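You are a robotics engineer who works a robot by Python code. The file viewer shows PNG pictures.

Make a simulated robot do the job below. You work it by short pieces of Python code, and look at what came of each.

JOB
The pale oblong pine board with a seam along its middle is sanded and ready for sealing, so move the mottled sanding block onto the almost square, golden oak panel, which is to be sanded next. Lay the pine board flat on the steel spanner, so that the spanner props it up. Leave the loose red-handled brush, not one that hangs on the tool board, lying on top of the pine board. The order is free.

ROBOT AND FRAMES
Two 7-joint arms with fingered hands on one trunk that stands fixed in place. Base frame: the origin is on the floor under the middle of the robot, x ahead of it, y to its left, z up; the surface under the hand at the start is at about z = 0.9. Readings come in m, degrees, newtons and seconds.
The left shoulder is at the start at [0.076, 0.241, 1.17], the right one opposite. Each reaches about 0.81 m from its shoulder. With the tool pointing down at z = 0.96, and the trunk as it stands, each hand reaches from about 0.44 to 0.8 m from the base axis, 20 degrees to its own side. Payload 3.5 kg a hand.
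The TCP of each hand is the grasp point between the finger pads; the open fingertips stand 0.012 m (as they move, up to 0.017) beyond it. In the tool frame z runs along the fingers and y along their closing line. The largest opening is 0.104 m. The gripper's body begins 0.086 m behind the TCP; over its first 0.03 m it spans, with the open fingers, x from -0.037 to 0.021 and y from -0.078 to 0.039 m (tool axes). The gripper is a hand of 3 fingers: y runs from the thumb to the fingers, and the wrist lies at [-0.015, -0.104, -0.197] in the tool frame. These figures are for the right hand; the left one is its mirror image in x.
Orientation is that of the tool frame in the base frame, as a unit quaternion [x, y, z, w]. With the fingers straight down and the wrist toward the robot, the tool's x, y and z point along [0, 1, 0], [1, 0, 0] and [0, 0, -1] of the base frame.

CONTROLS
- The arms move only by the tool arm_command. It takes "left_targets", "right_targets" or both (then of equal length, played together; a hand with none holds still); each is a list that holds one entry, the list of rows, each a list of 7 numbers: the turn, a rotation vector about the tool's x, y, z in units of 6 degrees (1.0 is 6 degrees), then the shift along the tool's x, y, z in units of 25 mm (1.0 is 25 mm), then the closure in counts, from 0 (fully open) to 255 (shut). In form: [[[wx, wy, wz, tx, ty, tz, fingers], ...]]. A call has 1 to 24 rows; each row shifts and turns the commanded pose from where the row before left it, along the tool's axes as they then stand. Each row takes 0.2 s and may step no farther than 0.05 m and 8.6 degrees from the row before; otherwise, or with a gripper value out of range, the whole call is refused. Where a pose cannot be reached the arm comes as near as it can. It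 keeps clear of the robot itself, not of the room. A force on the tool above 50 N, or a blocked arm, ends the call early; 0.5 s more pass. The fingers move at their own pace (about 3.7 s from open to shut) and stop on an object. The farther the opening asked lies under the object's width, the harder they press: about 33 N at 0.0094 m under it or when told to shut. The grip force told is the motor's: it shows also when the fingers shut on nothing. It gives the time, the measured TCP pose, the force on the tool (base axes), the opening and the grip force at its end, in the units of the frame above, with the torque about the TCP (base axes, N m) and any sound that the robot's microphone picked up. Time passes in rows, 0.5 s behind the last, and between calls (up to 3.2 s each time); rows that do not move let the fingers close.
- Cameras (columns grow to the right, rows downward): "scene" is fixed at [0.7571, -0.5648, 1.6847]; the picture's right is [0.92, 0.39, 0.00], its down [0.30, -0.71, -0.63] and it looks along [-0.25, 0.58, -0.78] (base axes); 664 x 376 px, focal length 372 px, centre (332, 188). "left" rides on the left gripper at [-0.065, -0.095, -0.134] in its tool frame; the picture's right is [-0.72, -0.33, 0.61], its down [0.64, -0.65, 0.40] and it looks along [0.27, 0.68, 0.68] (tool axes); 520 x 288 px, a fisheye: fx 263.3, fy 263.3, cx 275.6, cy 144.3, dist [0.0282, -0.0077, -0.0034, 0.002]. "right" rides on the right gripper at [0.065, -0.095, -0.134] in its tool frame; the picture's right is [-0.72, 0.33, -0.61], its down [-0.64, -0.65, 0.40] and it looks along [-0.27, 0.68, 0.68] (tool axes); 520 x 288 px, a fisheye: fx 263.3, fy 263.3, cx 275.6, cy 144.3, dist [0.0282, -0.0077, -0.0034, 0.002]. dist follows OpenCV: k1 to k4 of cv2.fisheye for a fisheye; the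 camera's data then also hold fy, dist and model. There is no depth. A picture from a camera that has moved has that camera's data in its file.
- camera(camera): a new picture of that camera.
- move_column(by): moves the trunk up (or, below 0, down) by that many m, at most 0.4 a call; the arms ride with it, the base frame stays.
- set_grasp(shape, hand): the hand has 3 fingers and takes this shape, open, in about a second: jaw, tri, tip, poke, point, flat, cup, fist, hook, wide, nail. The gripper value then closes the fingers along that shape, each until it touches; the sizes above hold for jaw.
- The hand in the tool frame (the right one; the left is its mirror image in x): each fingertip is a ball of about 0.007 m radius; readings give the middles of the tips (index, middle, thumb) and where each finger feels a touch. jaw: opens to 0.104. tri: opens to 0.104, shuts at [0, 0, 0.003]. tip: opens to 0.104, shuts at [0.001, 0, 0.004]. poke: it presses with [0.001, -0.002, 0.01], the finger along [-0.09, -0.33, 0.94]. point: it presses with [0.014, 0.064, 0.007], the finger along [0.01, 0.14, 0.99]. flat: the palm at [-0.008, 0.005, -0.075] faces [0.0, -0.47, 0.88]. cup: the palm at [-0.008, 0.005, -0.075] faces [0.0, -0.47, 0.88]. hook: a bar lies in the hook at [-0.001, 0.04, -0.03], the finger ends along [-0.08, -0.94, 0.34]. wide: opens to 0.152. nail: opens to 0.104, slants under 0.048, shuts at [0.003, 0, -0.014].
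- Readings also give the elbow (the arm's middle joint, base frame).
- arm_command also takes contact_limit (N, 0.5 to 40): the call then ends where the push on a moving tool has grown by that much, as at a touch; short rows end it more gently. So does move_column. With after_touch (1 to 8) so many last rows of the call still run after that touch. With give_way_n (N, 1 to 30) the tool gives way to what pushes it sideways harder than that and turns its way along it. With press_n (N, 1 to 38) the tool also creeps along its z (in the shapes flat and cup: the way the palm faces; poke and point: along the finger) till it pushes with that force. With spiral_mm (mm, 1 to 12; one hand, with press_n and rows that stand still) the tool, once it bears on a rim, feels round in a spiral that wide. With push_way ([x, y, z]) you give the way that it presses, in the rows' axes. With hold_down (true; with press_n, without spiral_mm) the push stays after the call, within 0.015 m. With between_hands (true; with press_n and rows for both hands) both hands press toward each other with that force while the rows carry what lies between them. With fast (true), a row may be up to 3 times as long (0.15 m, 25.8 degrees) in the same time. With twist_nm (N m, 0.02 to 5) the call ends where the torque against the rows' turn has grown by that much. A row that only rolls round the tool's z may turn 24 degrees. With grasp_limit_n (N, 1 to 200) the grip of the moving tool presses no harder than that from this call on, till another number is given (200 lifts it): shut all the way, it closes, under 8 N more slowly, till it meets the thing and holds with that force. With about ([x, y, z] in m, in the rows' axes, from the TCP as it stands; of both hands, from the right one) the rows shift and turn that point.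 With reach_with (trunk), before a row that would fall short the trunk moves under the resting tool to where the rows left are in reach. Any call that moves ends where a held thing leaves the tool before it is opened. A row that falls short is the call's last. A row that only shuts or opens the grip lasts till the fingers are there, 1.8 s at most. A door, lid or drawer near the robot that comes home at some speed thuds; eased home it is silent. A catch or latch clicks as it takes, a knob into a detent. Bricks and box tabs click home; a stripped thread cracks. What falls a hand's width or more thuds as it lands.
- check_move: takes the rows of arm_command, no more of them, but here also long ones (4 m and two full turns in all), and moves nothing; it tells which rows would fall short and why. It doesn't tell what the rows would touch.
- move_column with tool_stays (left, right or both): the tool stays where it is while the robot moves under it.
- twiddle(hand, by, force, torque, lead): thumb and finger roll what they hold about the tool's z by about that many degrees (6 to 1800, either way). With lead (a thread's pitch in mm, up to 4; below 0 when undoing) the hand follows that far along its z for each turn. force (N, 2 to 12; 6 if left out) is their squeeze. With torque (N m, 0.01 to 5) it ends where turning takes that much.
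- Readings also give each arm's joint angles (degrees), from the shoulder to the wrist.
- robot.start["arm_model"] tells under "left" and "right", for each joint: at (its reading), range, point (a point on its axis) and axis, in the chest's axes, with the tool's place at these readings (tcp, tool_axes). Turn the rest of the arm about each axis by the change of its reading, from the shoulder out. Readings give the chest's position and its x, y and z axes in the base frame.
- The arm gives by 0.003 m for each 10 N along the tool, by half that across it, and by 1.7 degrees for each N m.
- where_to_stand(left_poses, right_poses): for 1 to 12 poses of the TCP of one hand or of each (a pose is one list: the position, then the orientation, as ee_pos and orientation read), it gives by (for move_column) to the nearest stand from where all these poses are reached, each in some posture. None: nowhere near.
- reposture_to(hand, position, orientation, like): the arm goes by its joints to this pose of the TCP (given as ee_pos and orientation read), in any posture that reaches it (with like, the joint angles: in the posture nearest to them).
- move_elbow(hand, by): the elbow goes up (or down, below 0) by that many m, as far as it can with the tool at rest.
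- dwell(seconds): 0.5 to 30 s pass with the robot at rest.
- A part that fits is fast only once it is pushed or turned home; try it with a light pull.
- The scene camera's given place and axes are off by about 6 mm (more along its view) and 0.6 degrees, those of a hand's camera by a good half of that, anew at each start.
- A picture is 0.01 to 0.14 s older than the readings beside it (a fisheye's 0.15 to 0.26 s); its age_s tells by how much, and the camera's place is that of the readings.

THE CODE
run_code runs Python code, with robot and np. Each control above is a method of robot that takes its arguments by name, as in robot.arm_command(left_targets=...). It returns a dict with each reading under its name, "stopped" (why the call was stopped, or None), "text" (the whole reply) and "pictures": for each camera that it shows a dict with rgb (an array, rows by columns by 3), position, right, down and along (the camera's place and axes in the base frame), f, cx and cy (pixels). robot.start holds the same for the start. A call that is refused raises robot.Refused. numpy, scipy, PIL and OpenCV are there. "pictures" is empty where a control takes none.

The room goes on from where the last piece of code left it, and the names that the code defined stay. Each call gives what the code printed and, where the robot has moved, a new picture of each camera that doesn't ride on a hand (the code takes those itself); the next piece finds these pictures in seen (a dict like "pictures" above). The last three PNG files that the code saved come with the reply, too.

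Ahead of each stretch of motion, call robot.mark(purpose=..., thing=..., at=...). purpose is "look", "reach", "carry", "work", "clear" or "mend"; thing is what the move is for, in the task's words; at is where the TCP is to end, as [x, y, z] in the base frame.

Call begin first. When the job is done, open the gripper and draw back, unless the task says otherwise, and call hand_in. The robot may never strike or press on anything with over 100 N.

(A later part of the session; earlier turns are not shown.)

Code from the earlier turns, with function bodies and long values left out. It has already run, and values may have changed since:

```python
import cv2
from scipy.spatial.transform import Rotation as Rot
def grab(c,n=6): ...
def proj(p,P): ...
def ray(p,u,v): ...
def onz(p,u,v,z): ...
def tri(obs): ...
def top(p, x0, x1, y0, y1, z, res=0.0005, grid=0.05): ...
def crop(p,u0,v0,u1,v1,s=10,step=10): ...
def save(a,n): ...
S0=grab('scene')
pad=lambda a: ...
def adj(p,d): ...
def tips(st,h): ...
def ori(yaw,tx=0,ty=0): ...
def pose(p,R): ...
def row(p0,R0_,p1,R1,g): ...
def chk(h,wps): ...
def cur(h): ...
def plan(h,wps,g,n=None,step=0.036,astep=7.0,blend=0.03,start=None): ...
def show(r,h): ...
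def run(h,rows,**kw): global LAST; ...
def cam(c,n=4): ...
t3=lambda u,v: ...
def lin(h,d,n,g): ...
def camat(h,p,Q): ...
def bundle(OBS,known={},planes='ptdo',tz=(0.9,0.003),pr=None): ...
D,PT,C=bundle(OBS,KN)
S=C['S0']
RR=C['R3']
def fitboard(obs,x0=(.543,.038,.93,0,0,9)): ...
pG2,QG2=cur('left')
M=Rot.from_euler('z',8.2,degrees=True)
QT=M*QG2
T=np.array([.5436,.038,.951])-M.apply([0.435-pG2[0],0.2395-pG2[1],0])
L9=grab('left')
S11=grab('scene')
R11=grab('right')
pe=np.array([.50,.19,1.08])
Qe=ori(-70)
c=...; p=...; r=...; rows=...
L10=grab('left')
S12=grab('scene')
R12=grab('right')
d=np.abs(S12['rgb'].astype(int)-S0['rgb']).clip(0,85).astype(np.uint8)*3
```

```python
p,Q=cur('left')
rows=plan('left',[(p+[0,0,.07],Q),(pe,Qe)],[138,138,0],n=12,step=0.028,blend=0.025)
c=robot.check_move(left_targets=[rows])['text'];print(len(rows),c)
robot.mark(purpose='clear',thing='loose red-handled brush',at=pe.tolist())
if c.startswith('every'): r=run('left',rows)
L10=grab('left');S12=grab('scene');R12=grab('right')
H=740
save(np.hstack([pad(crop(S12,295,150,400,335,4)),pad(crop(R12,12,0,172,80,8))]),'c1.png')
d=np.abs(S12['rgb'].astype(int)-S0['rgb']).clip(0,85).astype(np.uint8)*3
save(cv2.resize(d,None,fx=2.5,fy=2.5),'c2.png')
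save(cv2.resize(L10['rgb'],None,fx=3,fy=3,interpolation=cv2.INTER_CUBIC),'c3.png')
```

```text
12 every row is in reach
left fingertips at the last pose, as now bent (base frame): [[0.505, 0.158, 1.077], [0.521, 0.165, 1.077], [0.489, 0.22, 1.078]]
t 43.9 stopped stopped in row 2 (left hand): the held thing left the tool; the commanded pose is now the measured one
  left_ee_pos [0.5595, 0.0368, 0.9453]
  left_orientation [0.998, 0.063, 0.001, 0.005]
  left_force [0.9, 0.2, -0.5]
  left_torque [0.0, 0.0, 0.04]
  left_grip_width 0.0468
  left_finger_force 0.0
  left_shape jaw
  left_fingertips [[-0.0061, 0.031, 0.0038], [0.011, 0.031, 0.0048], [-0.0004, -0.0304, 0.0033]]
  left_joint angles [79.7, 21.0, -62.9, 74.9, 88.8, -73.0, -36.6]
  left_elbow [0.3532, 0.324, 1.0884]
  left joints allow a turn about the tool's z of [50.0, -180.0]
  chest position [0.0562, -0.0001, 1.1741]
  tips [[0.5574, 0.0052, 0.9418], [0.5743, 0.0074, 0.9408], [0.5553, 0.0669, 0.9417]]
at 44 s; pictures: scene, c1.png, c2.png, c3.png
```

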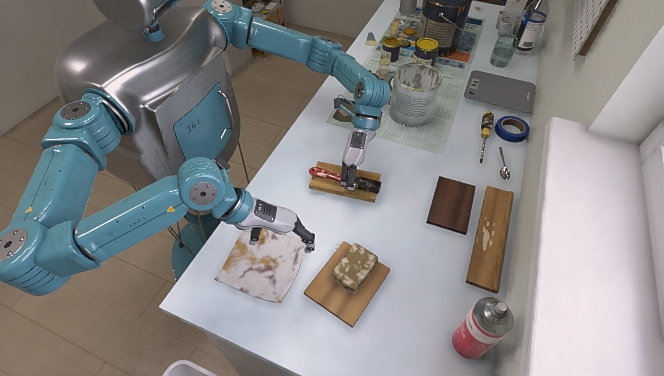

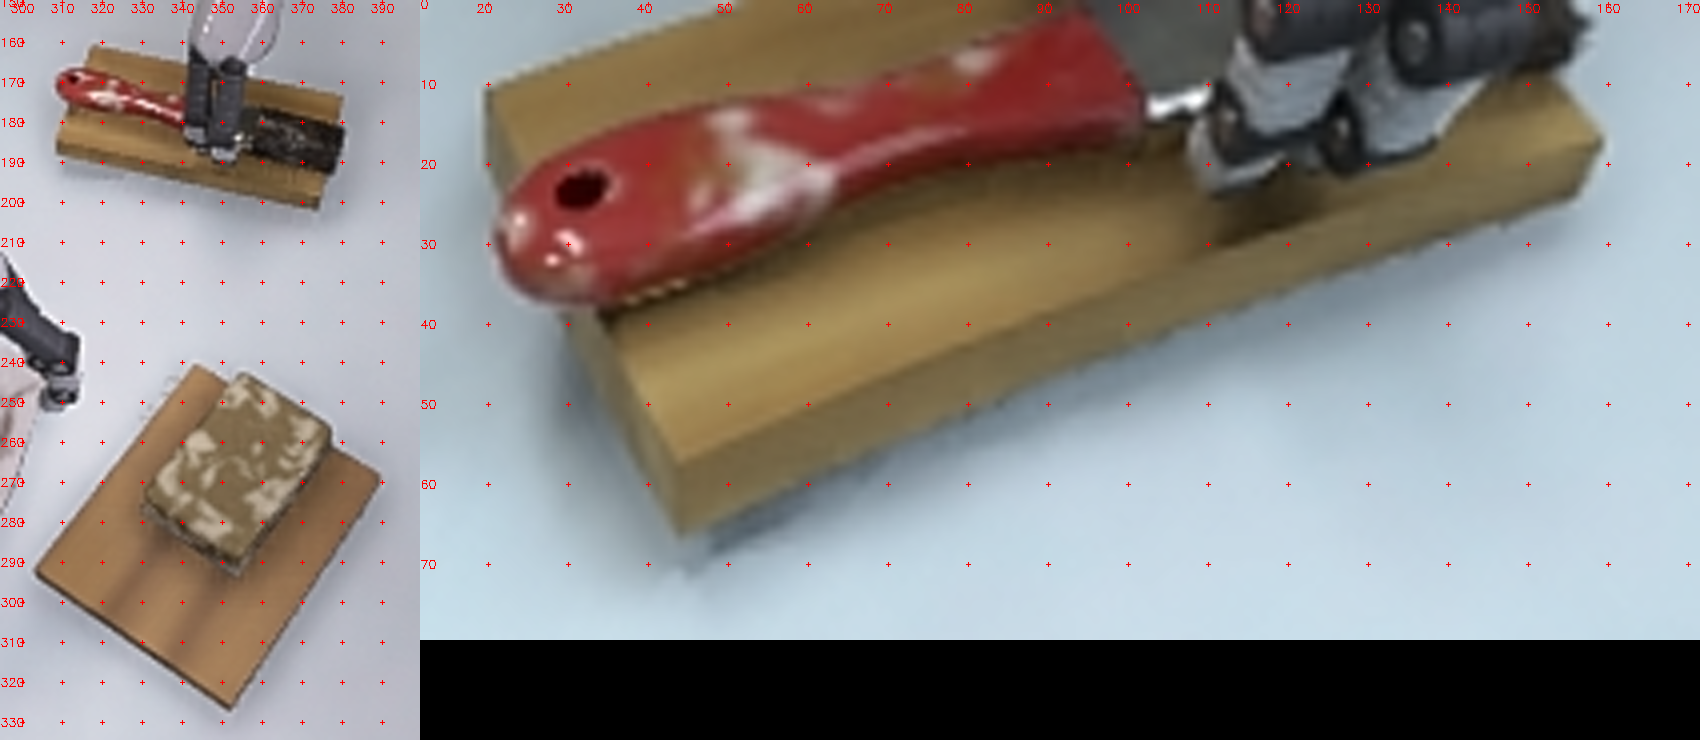

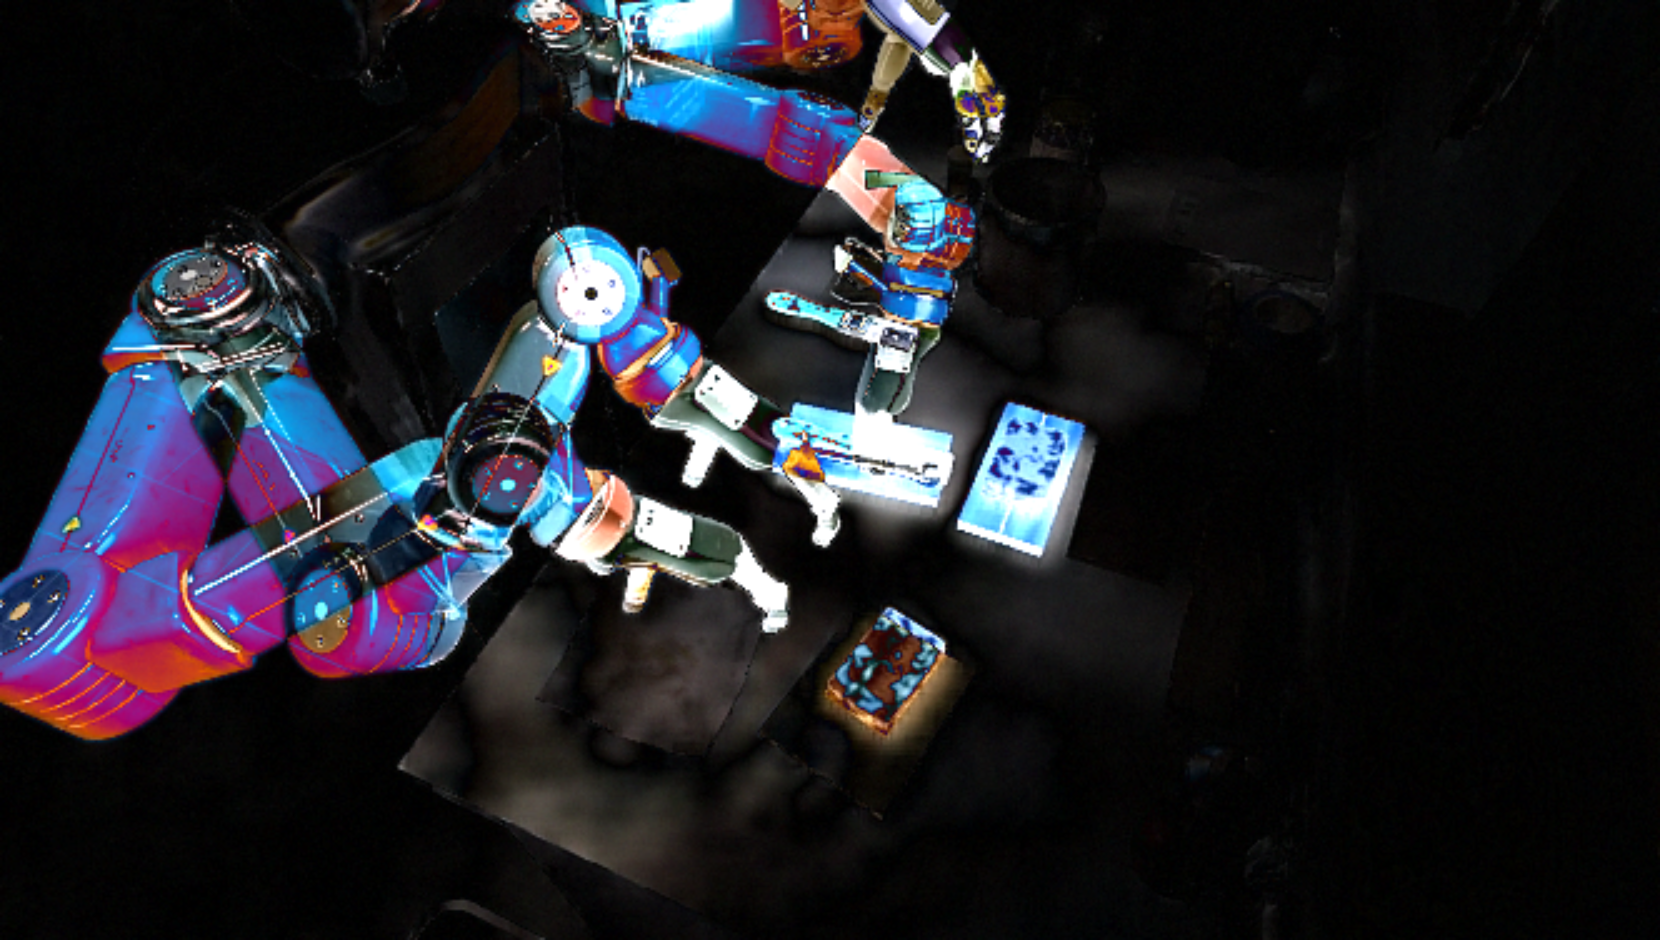

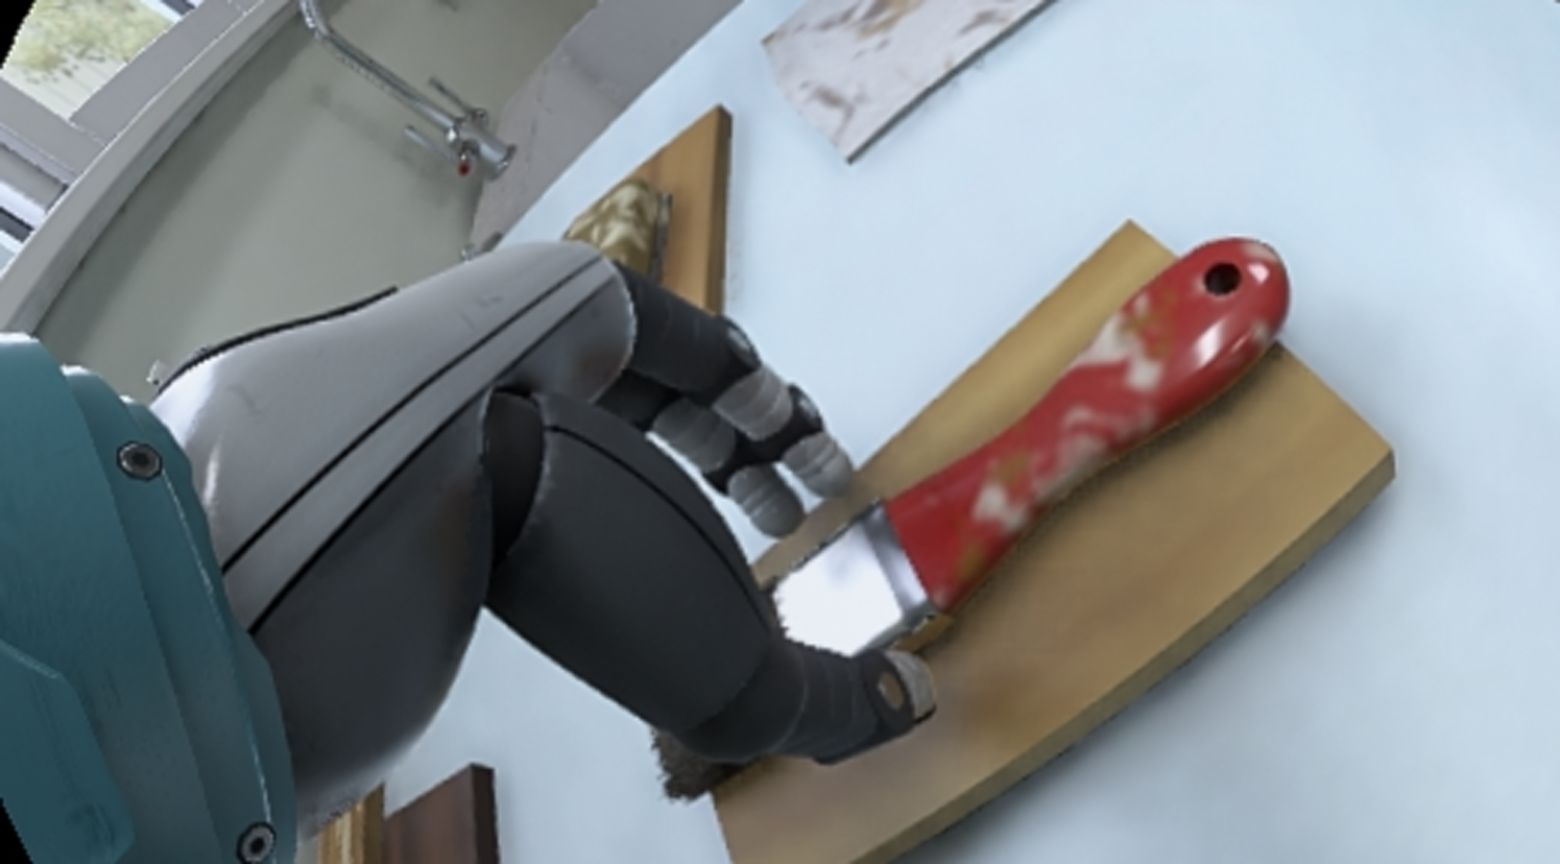

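```python
p,Q=cur('left')
rows=plan('left',[(p+[0,0,.06],Q),(pe,Qe)],0,n=11,step=0.028,blend=0.025)
c=robot.check_move(left_targets=[rows])['text'];print(len(rows),c)
robot.mark(purpose='clear',thing='loose red-handled brush',at=pe.tolist())
if c.startswith('every'): r=run('left',rows)
L10=grab('left');S12=grab('scene');R12=grab('right')
H=740
save(np.hstack([pad(crop(S12,295,150,400,335,4)),pad(crop(R12,12,0,172,80,8))]),'c1.png')
d=np.abs(S12['rgb'].astype(int)-S0['rgb']).clip(0,85).astype(np.uint8)*3
save(cv2.resize(d,None,fx=2.5,fy=2.5),'c2.png')
save(cv2.resize(L10['rgb'],None,fx=3,fy=3,interpolation=cv2.INTER_CUBIC),'c3.png')
```

```text
11 every row is in reach
left fingertips at the last pose, as now bent (base frame): [[0.505, 0.158, 1.076], [0.521, 0.164, 1.076], [0.489, 0.218, 1.077]]
t 46.6 stopped None
  left_ee_pos [0.4988, 0.1891, 1.0791]
  left_orientation [0.985, 0.175, 0.001, 0.001]
  left_force [0.0, -0.1, 0.0]
  left_torque [-0.04, 0.01, 0.0]
  left_grip_width 0.0987
  left_finger_force 0.0
  left_shape jaw
  left_fingertips [[-0.0061, 0.0579, 0.0025], [0.0114, 0.0587, 0.004], [0.0005, -0.059, 0.0018]]
  left_joint angles [85.6, 48.2, -50.8, 99.6, 98.8, -85.3, -19.6]
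  left_elbow [0.2915, 0.4514, 1.1376]
  left joints allow a turn about the tool's z of [130.0, -210.0]
  chest position [0.0552, -0.0003, 1.1743]
  tips [[0.513, 0.1326, 1.0767], [0.5297, 0.1379, 1.0753], [0.479, 0.2447, 1.0772]]
at 47 s; pictures: scene, c1.png, c2.png, c3.png
```

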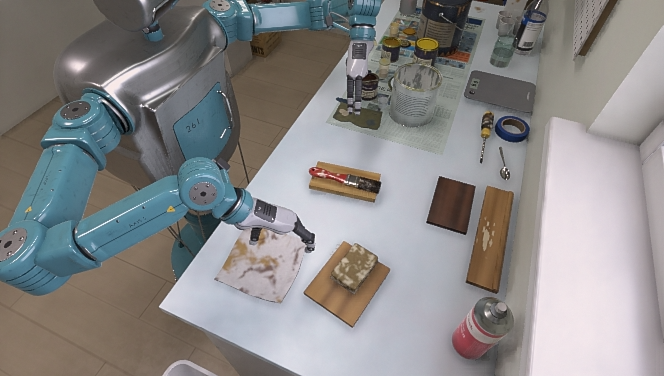

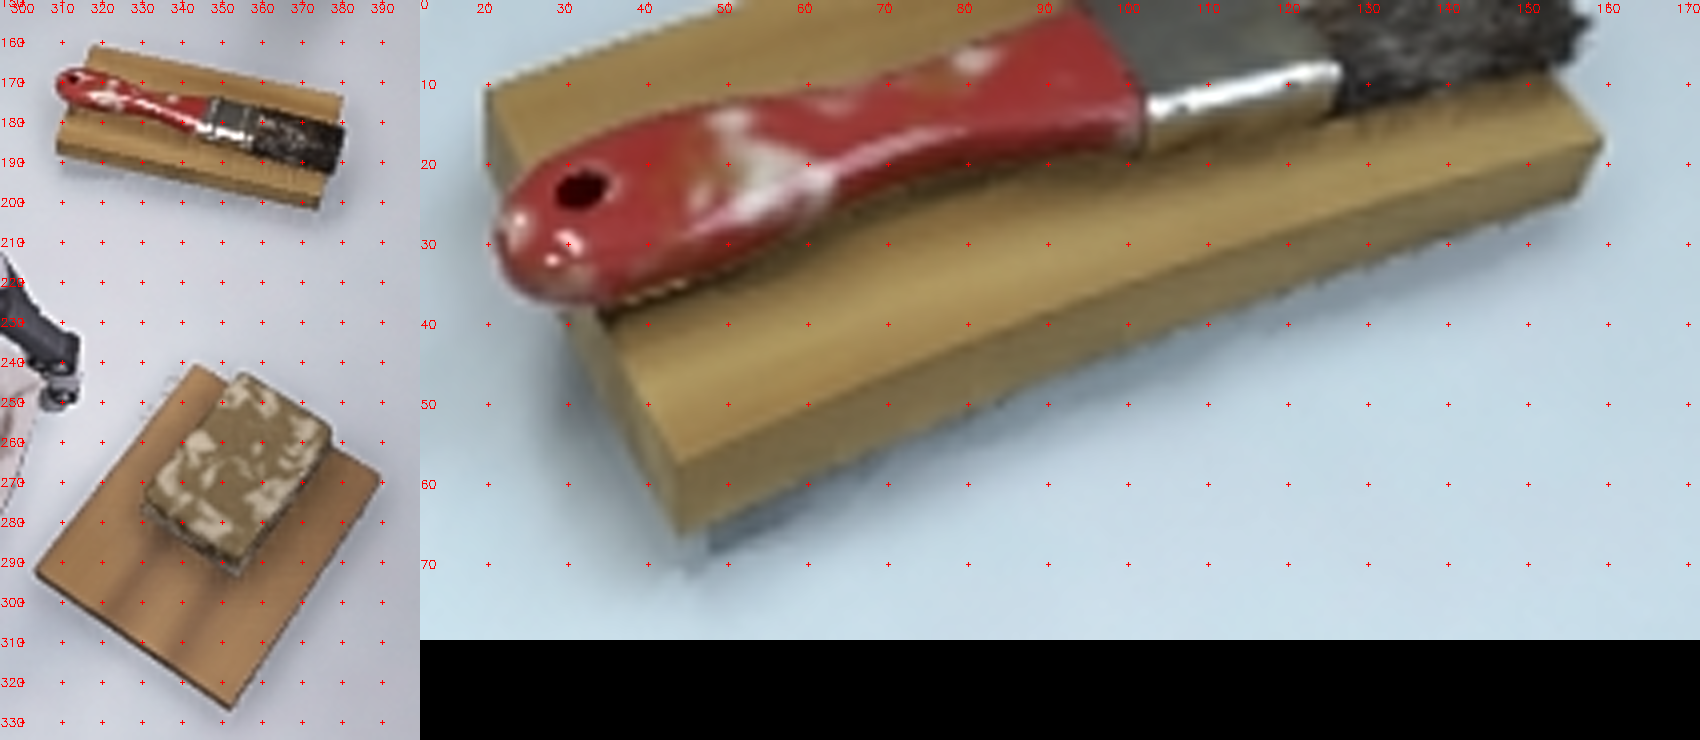

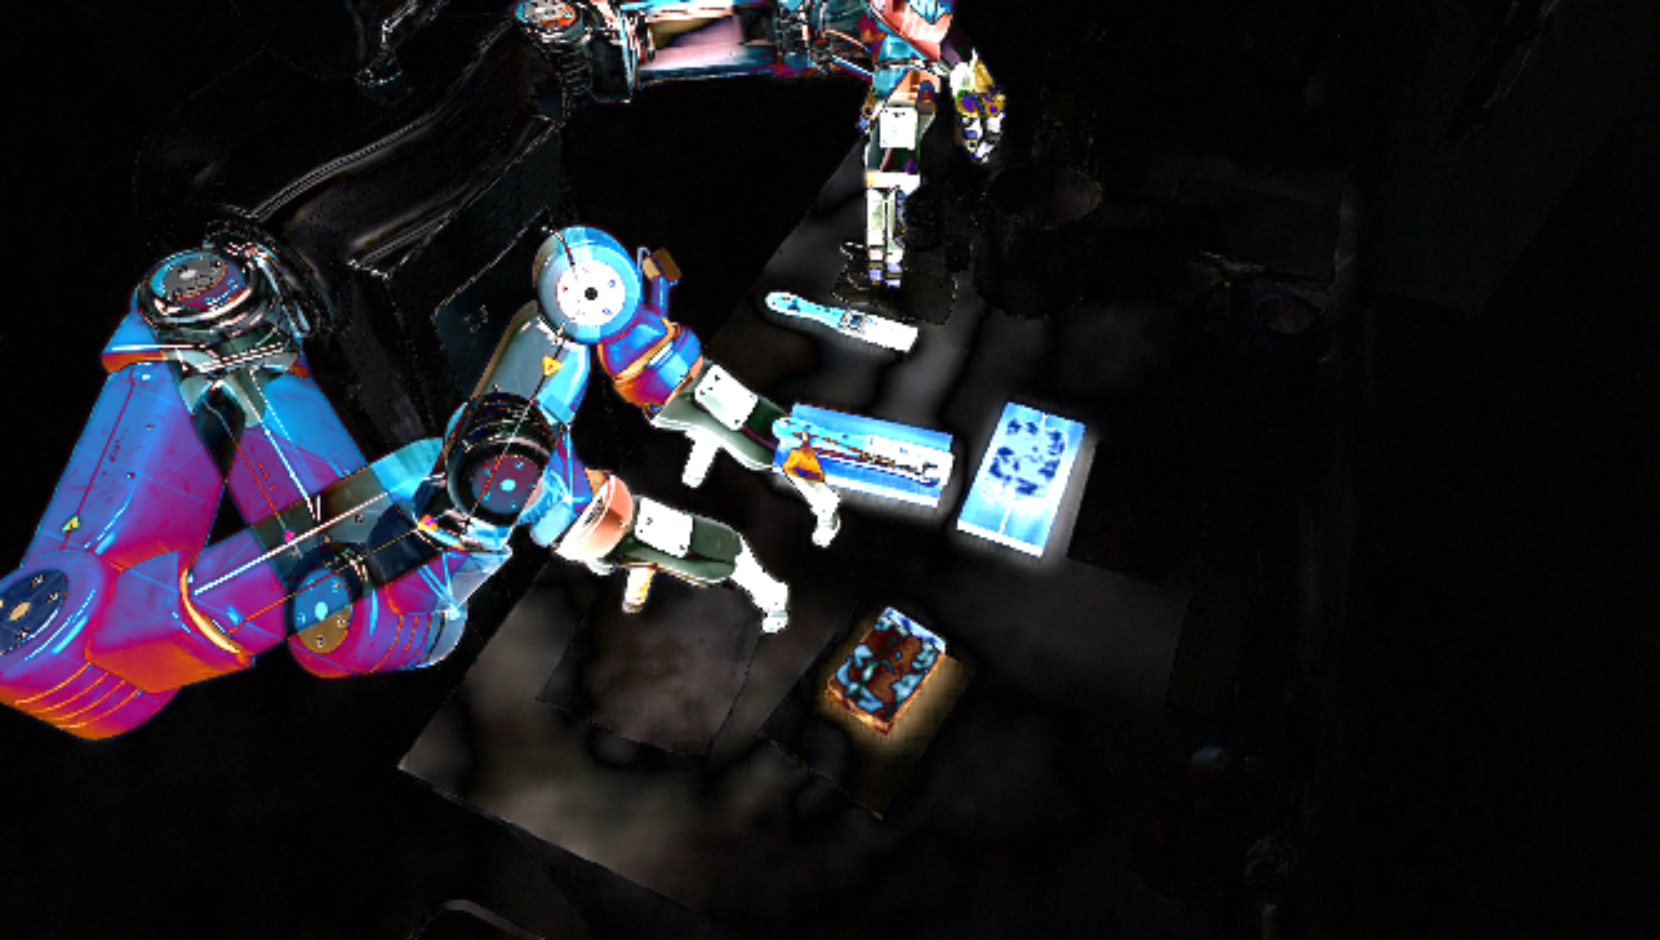

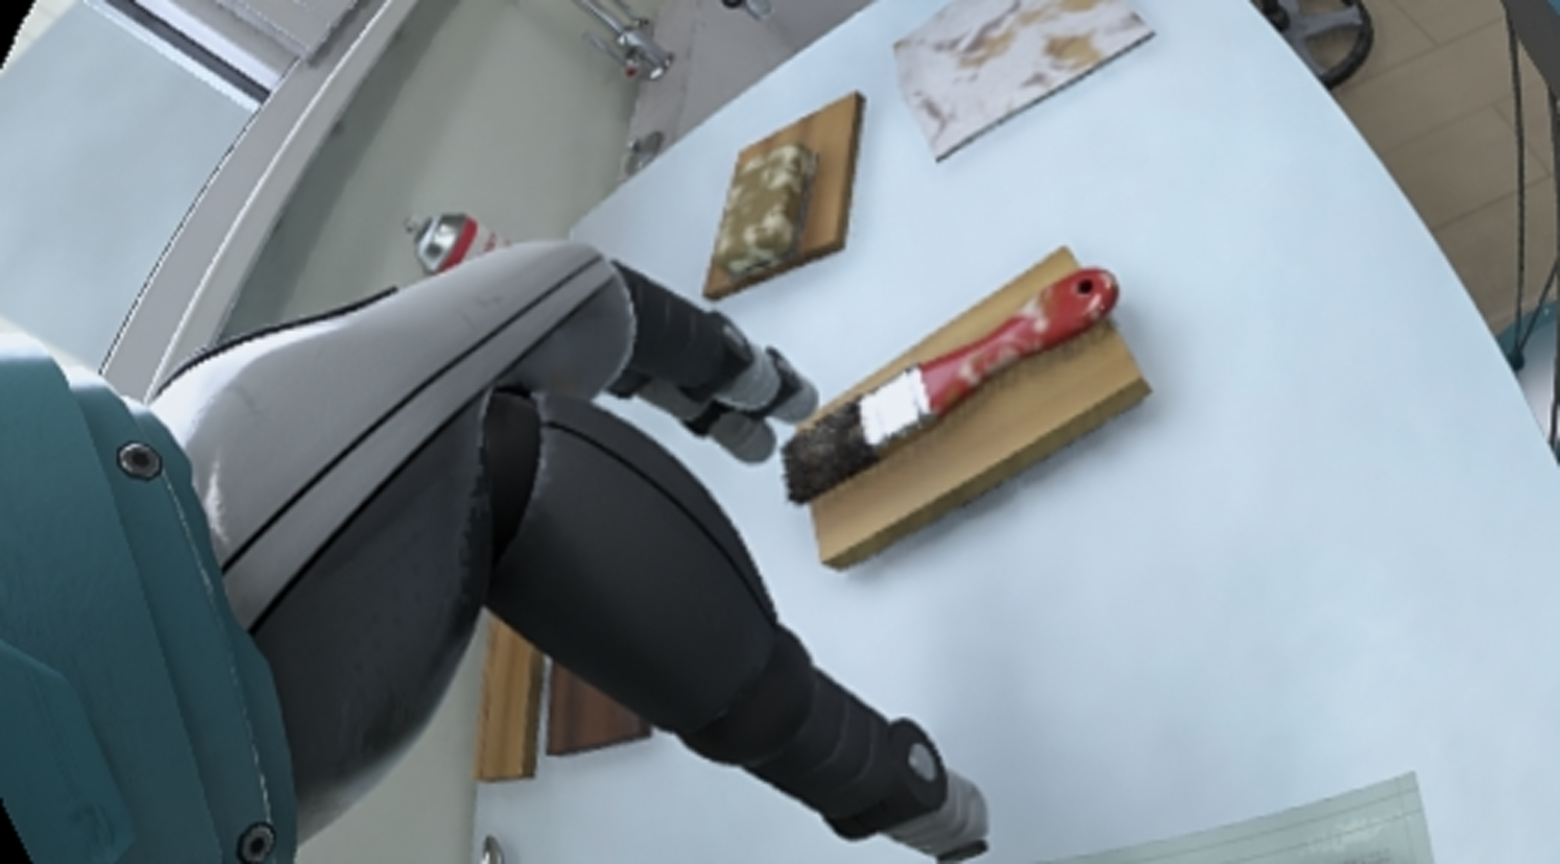

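```python
LL=adj(L10,D['L'])
fitboard([(S,(-1,1,0),(317.7,160.5)),(S,(-1,-1,0),(308.2,184.3)),(S,(-1,-1,-1),(308.4,188.2)),(S,(1,1,0),(380.4,173.4)),(S,(1,-1,0),(374.7,198.7)),(S,(1,-1,-1),(374.2,202.3)),
(RR,(-1,1,0),(19.7,10.7)),(RR,(-1,-1,0),(43.8,57.3)),(RR,(-1,-1,-1),(44.2,66.7)),(RR,(1,-1,0),(159.6,16.7)),(RR,(1,-1,-1),(156.2,24)),
(LL,(-1,-1,0),t3(1067,244)),(LL,(-1,1,-1),t3(1153,390)),(LL,(1,1,-1),t3(840,572))])
a=cv2.cvtColor(S0['rgb'],cv2.COLOR_RGB2GRAY).astype(np.float32);b=cv2.cvtColor(S12['rgb'],cv2.COLOR_RGB2GRAY).astype(np.float32)
for n,(u0,v0,u1,v1) in dict(rag=(368,106,388,132),tape=(332,94,346,112),dark=(424,170,480,240),paper=(425,135,455,160)).items():
    w=np.eye(2,3,dtype=np.float32)
    print(n,cv2.findTransformECC(a[v0:v1,u0:u1],b[v0:v1,u0:u1],w,cv2.MOTION_TRANSLATION)[1][:,2].round(2),'px (about 3 mm each)')
save(np.hstack([crop(q,320,60,400,145,8) for q in(S0,S12)]),'c1.png')
```

```text
top centre [0.5435 0.0395 0.9252] roll,pitch,yaw [-0.52  1.09  8.9 ] rms 0.41
rag [-0.4   0.22] px (about 3 mm each)
tape [-0.21  0.37] px (about 3 mm each)
dark [0.38 0.01] px (about 3 mm each)
paper [-2.54  0.37] px (about 3 mm each)
at 47 s; pictures: c1.png
```

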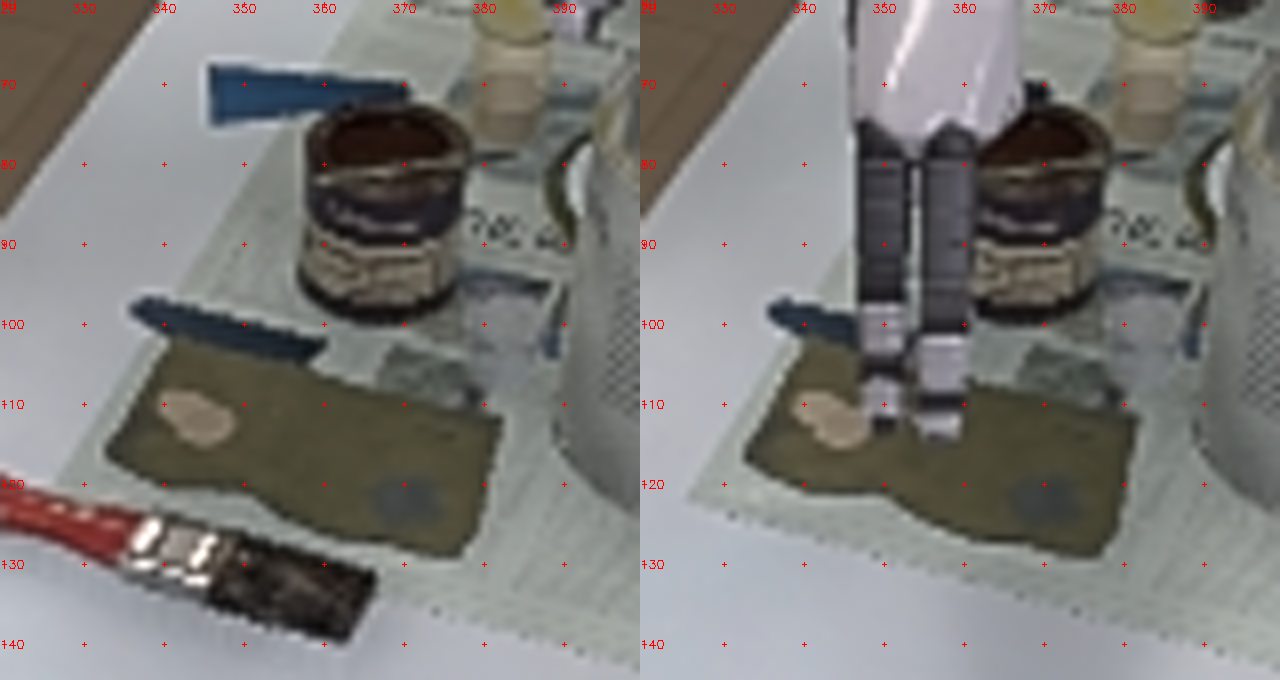

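Request:
hand_in()

```text
Handed in.
```

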